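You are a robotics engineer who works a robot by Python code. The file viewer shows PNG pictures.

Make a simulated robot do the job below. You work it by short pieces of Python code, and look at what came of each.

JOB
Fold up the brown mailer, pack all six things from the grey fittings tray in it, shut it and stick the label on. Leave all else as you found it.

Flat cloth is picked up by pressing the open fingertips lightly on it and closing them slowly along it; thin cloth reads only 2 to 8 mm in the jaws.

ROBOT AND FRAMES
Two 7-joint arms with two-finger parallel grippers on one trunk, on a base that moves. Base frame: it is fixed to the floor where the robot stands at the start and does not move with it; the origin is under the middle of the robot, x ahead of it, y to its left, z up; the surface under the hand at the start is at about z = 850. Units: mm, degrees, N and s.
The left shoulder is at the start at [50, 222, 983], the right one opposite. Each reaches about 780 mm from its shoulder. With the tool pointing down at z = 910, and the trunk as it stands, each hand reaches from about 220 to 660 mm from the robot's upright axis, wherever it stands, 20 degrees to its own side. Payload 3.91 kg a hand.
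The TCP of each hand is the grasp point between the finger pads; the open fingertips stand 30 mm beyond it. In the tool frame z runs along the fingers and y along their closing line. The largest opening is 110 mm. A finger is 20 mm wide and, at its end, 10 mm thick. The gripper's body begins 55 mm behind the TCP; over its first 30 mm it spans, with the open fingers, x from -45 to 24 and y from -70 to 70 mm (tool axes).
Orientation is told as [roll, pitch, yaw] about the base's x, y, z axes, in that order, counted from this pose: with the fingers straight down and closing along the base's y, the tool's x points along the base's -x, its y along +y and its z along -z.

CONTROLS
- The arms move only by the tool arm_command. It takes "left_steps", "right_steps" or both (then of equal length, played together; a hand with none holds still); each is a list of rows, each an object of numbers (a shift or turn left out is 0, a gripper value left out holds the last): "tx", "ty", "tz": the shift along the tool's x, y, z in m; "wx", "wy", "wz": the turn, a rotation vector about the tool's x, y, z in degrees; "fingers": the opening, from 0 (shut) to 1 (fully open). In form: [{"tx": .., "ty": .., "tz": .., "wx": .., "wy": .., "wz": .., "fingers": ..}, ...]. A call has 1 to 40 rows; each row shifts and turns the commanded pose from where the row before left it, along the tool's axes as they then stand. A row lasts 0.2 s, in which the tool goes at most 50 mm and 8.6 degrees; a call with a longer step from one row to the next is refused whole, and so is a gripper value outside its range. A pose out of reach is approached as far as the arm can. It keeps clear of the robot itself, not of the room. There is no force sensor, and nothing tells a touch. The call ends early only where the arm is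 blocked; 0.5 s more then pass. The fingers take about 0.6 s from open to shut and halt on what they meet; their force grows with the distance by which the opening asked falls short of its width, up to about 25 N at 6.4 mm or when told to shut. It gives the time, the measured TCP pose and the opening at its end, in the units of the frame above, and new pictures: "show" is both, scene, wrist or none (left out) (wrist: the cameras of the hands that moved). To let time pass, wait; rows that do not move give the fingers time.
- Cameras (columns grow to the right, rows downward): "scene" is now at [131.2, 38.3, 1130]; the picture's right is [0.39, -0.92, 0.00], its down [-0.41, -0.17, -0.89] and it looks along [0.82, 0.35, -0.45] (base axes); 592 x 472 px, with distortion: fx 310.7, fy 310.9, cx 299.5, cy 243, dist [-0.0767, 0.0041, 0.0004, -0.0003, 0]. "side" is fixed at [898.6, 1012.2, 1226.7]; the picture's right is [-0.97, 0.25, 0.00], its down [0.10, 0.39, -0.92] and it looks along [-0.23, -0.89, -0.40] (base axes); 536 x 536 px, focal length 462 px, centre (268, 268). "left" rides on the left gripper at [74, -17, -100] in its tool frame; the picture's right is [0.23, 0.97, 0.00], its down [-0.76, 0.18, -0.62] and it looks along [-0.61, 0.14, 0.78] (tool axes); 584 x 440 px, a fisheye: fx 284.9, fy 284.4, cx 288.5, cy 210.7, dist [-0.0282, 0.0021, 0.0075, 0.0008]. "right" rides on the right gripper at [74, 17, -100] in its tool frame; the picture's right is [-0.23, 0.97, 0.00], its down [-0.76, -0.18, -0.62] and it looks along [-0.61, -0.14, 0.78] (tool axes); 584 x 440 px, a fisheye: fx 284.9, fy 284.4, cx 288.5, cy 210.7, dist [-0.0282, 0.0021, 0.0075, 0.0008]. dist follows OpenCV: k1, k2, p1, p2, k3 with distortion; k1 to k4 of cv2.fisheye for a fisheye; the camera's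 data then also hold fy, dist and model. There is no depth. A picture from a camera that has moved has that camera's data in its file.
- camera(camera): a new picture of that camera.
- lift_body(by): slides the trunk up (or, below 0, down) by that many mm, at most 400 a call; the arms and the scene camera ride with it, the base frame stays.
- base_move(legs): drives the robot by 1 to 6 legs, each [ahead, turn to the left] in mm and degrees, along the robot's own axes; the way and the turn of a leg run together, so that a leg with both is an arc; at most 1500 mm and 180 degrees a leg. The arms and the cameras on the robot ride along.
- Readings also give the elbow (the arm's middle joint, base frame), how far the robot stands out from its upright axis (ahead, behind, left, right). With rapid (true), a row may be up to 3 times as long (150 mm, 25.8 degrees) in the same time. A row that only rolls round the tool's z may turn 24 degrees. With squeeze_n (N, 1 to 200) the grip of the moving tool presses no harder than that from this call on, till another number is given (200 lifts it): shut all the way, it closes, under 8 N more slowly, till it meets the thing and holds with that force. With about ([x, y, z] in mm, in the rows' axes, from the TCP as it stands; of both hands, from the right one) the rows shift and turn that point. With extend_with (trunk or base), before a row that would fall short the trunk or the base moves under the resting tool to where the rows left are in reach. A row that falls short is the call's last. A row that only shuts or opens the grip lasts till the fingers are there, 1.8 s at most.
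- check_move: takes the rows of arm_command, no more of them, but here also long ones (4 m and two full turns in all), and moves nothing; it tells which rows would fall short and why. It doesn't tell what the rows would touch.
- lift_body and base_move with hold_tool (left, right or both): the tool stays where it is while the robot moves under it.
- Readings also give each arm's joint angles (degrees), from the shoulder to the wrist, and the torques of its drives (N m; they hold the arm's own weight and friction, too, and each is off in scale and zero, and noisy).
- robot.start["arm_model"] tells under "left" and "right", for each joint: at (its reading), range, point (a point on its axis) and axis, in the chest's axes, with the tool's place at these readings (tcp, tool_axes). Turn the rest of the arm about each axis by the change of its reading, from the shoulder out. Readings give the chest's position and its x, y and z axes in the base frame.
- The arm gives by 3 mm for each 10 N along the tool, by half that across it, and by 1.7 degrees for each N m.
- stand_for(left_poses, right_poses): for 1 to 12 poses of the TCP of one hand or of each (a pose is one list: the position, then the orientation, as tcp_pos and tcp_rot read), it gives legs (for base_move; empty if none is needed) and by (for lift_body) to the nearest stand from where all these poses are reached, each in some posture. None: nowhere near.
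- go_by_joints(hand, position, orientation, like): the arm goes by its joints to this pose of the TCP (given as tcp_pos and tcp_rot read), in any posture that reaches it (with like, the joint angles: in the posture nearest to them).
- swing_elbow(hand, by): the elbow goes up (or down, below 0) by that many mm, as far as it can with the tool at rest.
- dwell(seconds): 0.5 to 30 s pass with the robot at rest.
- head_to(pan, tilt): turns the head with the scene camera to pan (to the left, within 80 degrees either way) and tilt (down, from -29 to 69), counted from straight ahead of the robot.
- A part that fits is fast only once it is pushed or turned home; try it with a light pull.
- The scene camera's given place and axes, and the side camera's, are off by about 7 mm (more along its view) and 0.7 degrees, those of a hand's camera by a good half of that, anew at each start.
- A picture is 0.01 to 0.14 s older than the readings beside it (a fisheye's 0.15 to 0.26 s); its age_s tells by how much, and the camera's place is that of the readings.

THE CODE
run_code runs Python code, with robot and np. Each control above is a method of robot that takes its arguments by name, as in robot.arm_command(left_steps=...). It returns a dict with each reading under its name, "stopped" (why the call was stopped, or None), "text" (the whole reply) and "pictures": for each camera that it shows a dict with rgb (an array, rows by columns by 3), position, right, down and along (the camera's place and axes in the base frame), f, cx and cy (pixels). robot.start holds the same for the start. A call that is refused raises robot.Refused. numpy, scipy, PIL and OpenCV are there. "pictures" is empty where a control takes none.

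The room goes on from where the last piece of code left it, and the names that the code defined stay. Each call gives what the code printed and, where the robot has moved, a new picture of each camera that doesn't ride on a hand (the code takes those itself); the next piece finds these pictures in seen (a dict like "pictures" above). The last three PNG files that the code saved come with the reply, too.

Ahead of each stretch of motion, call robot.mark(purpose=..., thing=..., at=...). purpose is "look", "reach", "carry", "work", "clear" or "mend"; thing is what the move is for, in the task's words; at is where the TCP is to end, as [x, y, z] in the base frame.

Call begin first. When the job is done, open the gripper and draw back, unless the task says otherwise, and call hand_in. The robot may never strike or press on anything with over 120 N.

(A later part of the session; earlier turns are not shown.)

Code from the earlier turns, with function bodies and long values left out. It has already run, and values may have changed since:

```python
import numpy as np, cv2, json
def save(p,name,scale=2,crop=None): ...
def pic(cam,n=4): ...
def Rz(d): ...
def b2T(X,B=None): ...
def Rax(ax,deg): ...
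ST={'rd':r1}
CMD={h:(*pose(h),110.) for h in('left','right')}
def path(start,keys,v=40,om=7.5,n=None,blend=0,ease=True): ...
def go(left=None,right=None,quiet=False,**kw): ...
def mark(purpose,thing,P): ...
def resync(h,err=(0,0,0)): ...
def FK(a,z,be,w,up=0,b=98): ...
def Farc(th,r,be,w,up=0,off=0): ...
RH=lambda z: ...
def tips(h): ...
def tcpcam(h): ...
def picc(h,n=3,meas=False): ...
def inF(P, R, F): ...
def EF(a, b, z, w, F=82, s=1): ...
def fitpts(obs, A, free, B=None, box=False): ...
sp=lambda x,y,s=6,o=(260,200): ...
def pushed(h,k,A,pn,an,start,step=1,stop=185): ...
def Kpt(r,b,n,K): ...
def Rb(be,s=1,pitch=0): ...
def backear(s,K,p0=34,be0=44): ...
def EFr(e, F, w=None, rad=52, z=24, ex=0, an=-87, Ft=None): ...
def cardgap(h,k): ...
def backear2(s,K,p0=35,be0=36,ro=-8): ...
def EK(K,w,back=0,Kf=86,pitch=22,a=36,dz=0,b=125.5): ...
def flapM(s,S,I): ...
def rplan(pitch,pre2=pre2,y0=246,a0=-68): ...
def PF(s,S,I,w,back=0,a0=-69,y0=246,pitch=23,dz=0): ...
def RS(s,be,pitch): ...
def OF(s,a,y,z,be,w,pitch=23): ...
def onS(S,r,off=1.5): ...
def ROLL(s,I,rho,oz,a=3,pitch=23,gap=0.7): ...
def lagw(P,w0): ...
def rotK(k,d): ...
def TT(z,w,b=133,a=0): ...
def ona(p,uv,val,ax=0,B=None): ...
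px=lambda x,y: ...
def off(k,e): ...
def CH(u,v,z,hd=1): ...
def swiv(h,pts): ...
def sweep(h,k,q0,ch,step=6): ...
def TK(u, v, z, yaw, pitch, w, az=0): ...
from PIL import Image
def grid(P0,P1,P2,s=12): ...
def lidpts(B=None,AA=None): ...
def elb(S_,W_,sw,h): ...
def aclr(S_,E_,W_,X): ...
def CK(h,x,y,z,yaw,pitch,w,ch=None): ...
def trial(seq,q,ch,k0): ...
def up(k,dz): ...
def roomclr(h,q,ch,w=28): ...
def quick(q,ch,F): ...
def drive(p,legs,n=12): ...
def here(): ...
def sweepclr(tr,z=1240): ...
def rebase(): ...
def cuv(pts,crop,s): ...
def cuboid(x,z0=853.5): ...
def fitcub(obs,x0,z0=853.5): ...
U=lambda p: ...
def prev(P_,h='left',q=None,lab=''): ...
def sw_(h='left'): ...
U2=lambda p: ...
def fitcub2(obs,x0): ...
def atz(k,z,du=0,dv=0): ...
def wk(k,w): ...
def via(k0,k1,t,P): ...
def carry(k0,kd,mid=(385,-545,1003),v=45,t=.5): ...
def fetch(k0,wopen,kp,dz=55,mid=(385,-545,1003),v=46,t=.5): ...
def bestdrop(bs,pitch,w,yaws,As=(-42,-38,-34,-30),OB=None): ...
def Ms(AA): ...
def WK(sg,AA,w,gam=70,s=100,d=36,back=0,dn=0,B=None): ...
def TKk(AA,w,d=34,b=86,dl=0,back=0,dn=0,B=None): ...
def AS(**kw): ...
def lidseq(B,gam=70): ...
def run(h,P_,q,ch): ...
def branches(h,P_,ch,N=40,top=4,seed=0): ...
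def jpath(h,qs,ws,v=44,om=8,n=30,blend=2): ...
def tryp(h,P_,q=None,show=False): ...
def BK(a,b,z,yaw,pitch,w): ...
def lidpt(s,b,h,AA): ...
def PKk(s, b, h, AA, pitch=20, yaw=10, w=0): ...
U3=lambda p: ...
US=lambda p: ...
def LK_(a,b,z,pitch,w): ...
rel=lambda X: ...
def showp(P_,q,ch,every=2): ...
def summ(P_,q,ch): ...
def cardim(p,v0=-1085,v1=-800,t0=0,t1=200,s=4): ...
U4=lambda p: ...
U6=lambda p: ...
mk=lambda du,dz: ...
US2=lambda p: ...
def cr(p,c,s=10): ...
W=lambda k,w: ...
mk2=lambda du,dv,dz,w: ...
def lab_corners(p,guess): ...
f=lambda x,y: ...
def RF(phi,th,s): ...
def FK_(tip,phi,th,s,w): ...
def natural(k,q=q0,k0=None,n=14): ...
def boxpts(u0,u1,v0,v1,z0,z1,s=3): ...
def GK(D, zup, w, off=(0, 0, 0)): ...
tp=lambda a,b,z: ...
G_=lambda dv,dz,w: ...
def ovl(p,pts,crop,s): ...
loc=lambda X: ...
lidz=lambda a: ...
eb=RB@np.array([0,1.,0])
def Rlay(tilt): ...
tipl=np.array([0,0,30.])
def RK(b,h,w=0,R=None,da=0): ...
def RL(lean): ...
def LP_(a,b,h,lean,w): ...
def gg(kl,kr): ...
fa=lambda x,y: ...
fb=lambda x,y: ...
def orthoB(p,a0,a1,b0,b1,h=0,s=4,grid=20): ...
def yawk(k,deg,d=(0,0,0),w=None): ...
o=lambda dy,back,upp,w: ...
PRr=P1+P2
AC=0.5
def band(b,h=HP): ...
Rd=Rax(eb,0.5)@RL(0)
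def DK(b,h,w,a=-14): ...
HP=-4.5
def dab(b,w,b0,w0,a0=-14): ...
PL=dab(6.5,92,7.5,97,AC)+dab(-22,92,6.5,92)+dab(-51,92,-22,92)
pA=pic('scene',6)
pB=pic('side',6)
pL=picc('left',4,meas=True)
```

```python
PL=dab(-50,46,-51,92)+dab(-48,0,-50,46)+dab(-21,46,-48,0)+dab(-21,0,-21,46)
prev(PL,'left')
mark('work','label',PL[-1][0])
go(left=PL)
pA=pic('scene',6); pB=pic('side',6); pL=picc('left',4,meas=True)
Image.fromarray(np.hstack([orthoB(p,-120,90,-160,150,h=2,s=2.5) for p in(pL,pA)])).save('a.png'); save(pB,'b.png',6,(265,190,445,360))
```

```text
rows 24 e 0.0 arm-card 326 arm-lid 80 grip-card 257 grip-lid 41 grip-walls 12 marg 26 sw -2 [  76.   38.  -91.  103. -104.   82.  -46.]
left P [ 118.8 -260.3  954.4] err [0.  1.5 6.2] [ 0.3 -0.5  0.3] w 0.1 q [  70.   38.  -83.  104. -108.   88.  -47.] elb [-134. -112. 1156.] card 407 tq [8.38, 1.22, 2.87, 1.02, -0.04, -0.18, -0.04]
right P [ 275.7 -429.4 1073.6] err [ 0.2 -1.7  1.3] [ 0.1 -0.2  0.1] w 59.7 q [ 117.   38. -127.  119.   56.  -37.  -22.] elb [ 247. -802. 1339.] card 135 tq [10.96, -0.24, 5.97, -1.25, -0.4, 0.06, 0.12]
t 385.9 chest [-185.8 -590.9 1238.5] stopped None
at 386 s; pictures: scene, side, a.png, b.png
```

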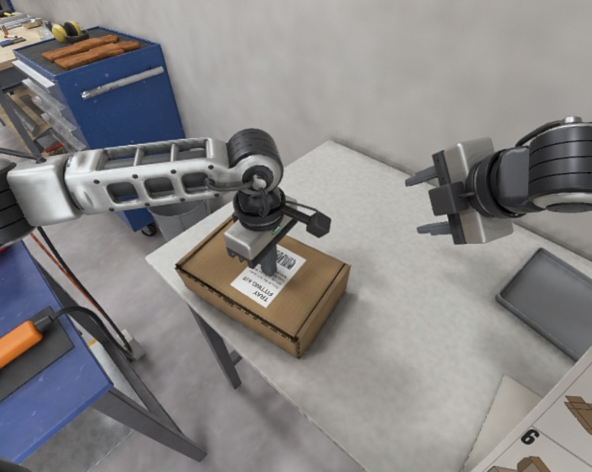

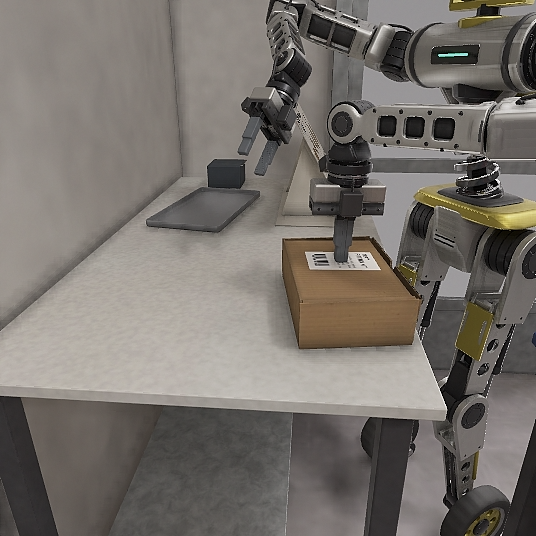

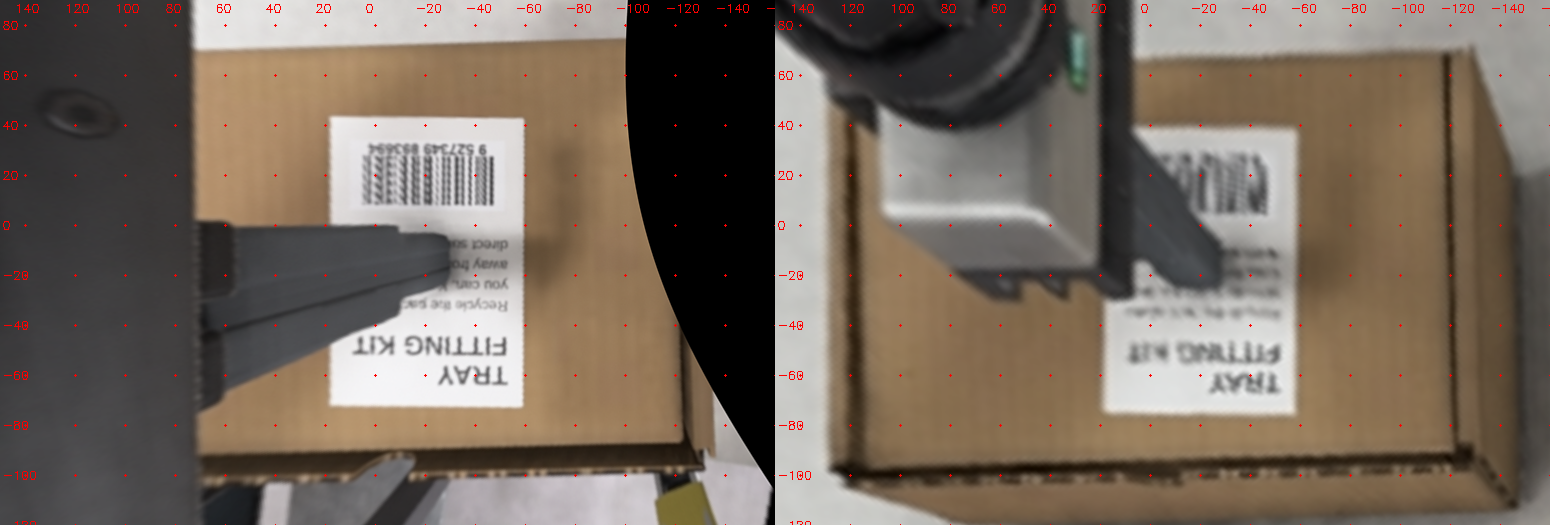

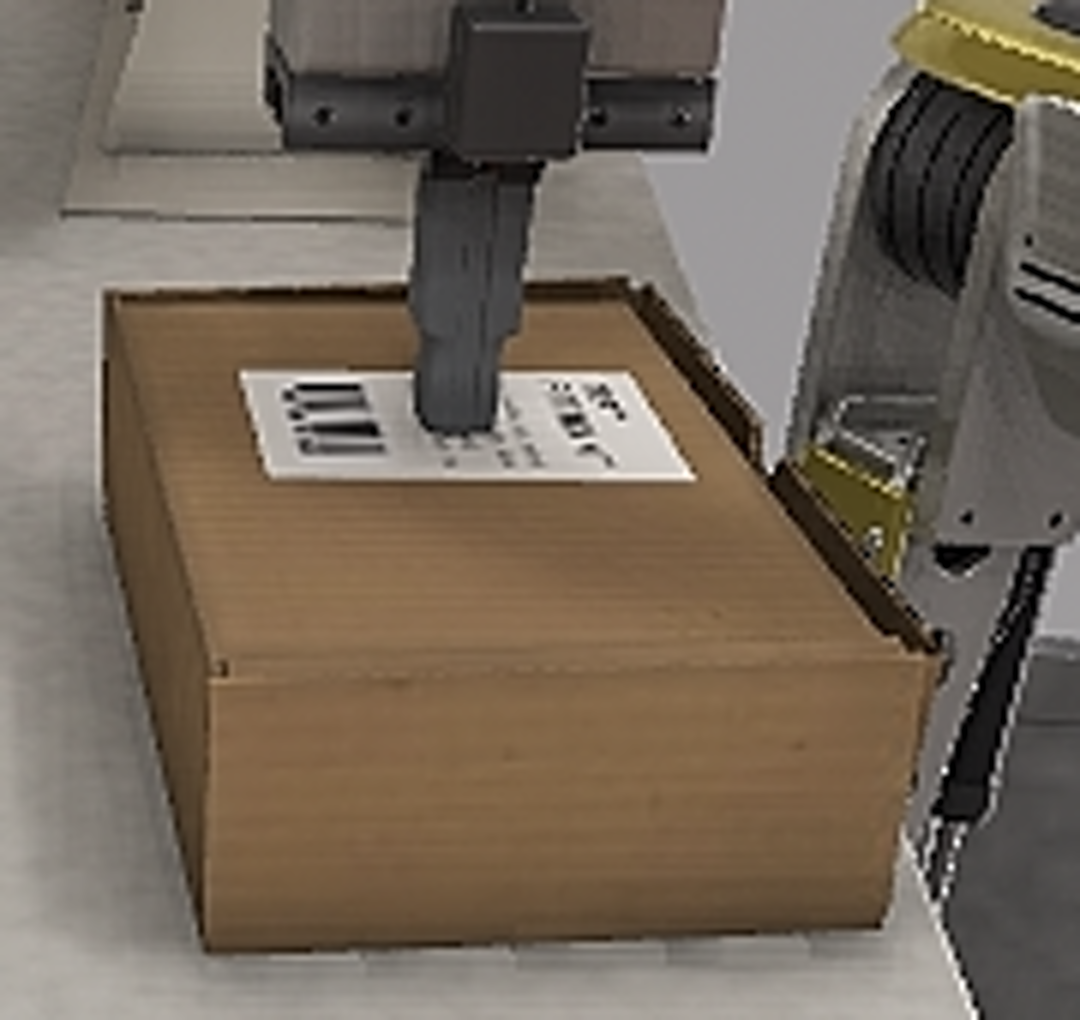

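```python
kl=CMD['left']
kE=(np.array([45,-120,1085.]),Rz(15)@RL(30),80.)
P_=[DK(-21,12,0)]+path(DK(-21,12,0),[DK(-15,70,0),(kE[0],kE[1],0.)],v=36,blend=1)
P_=[(k[0],k[1],float(min(80,max(0,27*(i-1))))) for i,k in enumerate(P_)]
prev(P_,'left'); print([k[2] for k in P_])
mark('clear','brown mailer',P_[-1][0])
go(left=P_)
pA=pic('scene',8); pB=pic('side',8); pL=picc('left',4,meas=True); pR=picc('right',4,meas=True)
save(pA,'a.png',5,(160,190,380,380)); save(pB,'b.png',3,(120,90,460,400))
Image.fromarray(np.hstack([pL['rgb'],pR['rgb']])).save('c.png')
```

```text
rows 9 e 0.0 arm-card 356 arm-lid 81 grip-card 287 grip-lid 42 grip-walls 58 marg 24 sw -9 [ 75.  69. -69.  95. -67.  87. -72.]
[0.0, 0.0, 27.0, 54.0, 80.0, 80.0, 80.0, 80.0, 80.0]
left P [  45.3 -117.2 1086.6] err [0.3 2.8 1.6] [-0.  -0.3  0.2] w 80.6 q [ 70.  68. -62.  95. -69.  89. -71.] elb [-279.  -76. 1200.] card 540 tq [9.49, 3.86, 5.93, 0.86, 0.53, -0.18, -0.02]
right P [ 277.  -428.3 1073.6] err [ 1.4 -0.6  1.3] [ 0.1 -0.2  0.1] w 59.7 q [ 117.   38. -127.  119.   56.  -37.  -22.] elb [ 247. -802. 1339.] card 136 tq [11.69, -0.49, 6.05, -1.03, -0.32, 0.06, 0.06]
t 388.7 chest [-184.6 -590.2 1238.6] stopped None
at 389 s; pictures: scene, side, a.png, b.png, c.png
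```

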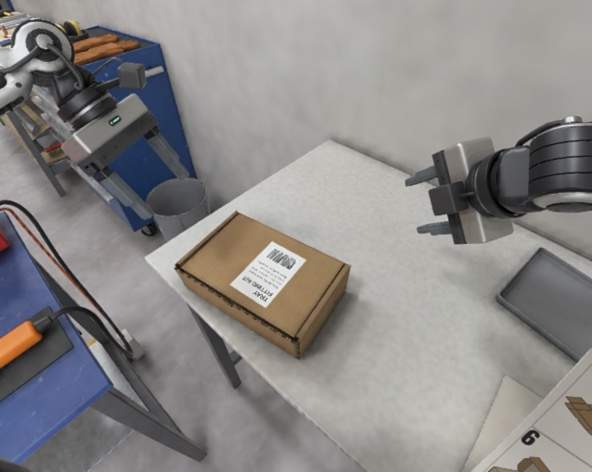

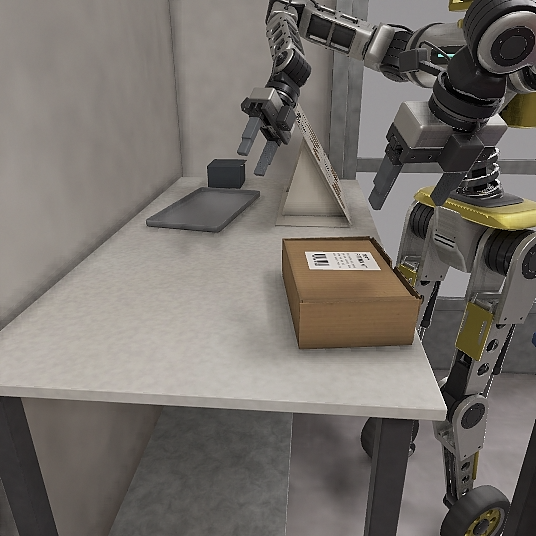

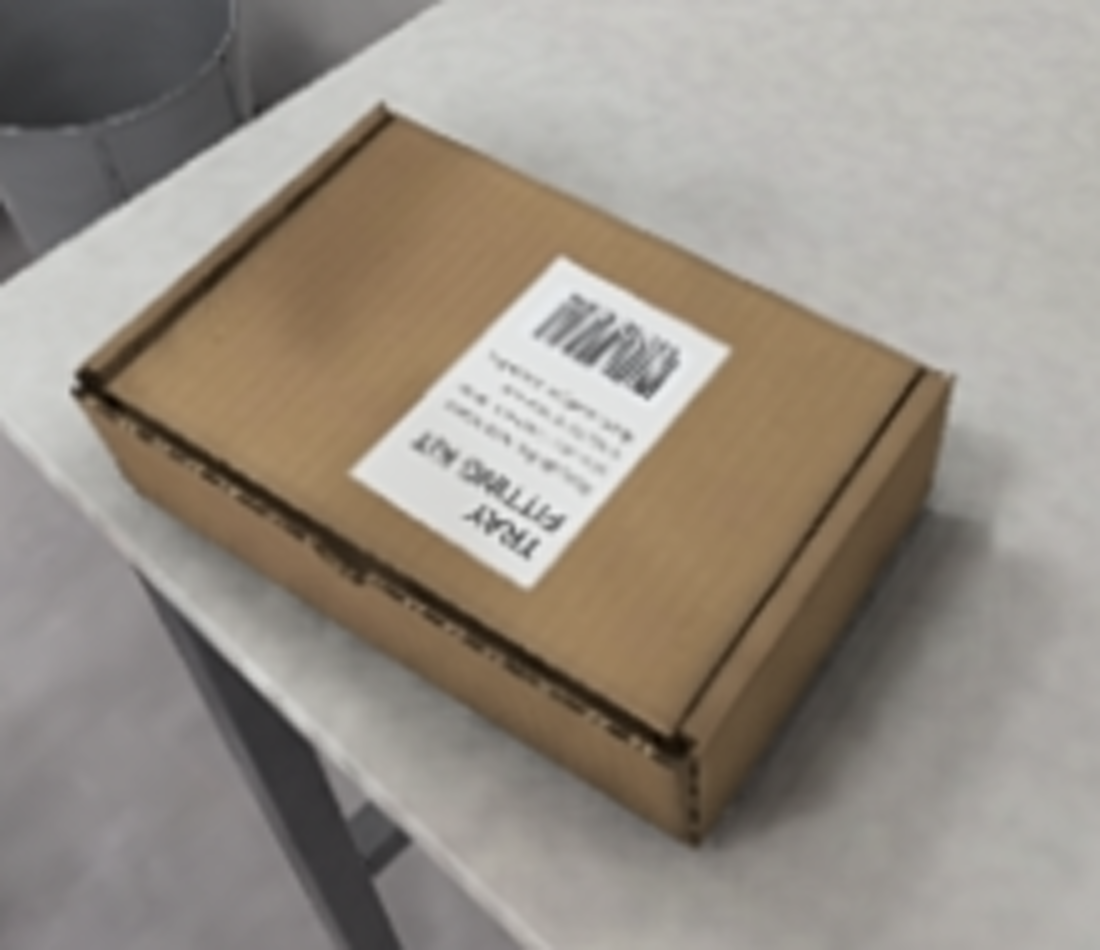

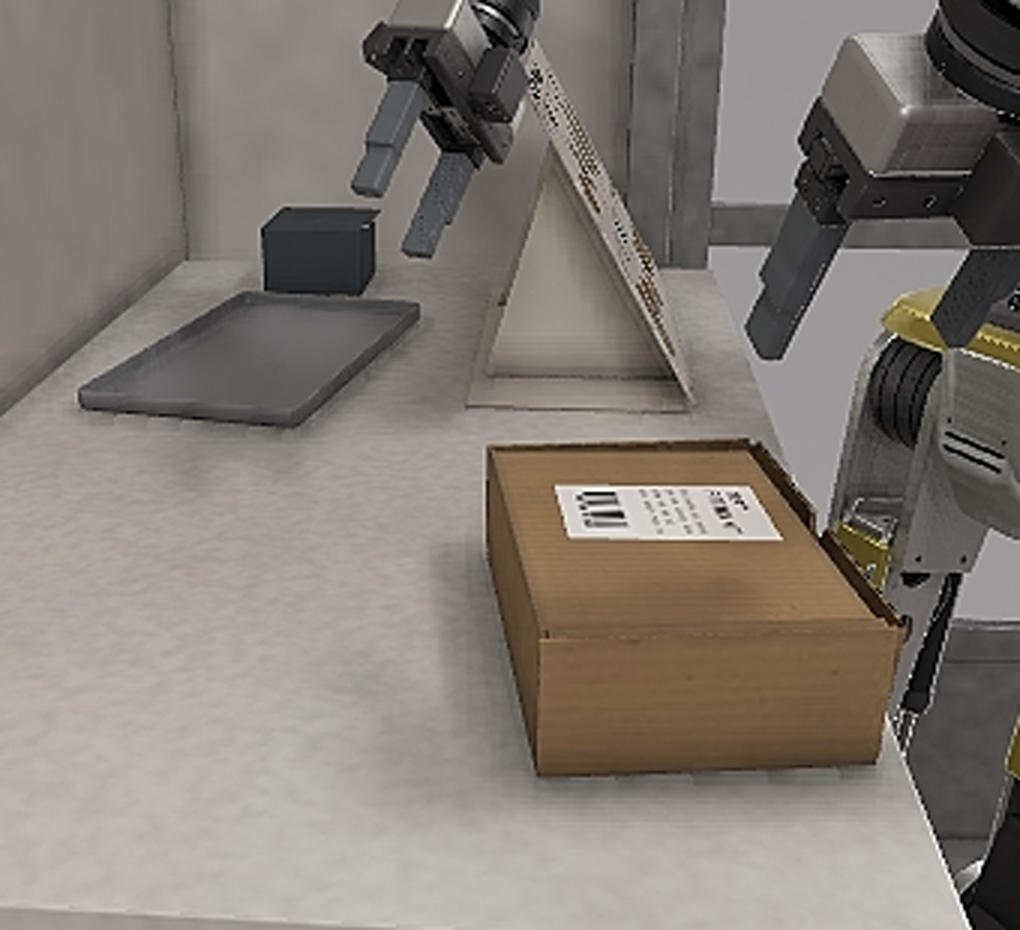

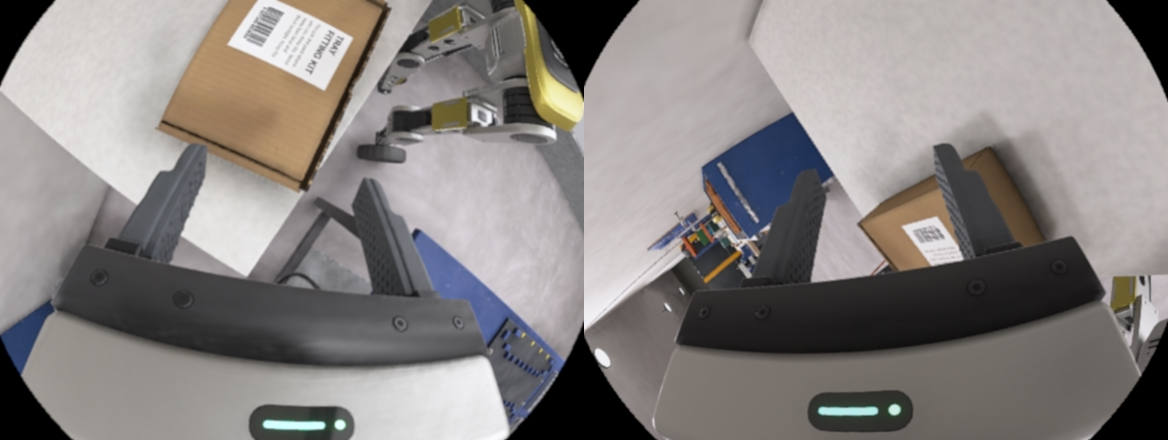

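```python
rd=robot.dwell(seconds=4); ST['rd']=rd
pB2=pic('side',8)
c=(270,225,430,355)
d=np.abs(pB2['rgb'].astype(float)-pB['rgb'].astype(float)).mean(2)[c[1]:c[3],c[0]:c[2]]
print('box region change: mean %.2f max %.1f'%(d.mean(),cv2.blur(d,(3,3)).max()))
s0=robot.start['pictures'].get('side') if robot.start.get('pictures') else None
if s0 is not None:
    crop=(130,90,380,250); f=lambda im:cv2.resize(im[crop[1]:crop[3],crop[0]:crop[2]],None,fx=4,fy=4,interpolation=cv2.INTER_CUBIC)
    Image.fromarray(np.vstack([f(s0['rgb']),f(pB2['rgb'])])).save('a.png')
else: print('no start side picture', robot.start['pictures'].keys())
```

```text
box region change: mean 0.78 max 9.6
at 393 s; pictures: scene, side, a.png
```

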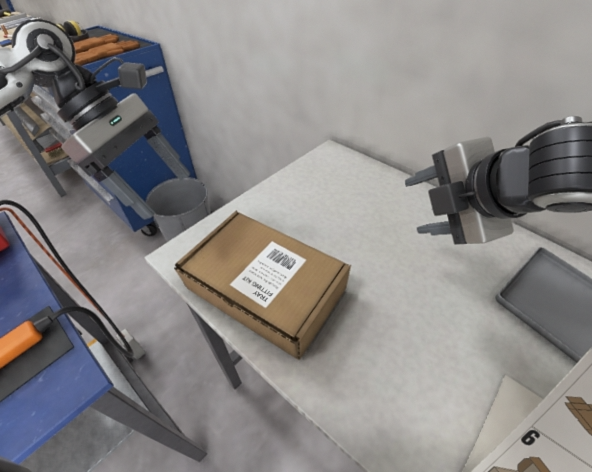

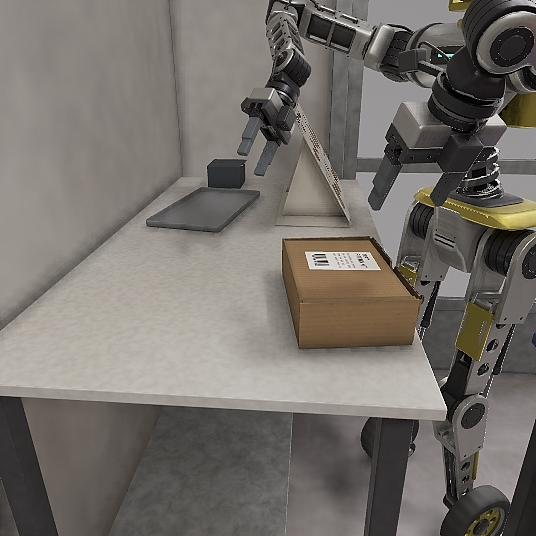

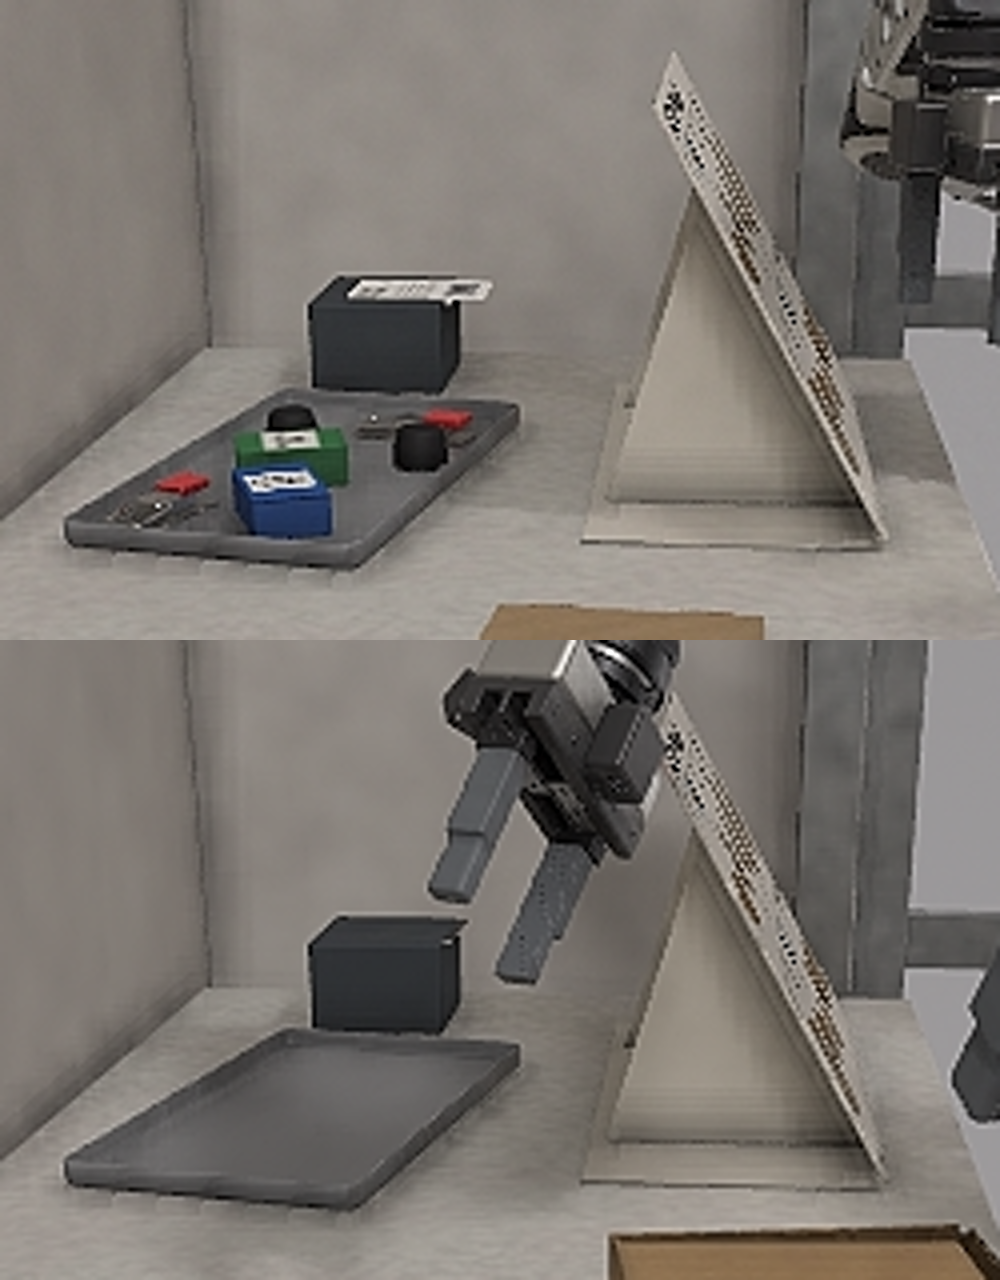

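Request:
hand_in()

```text
Handed in.
```

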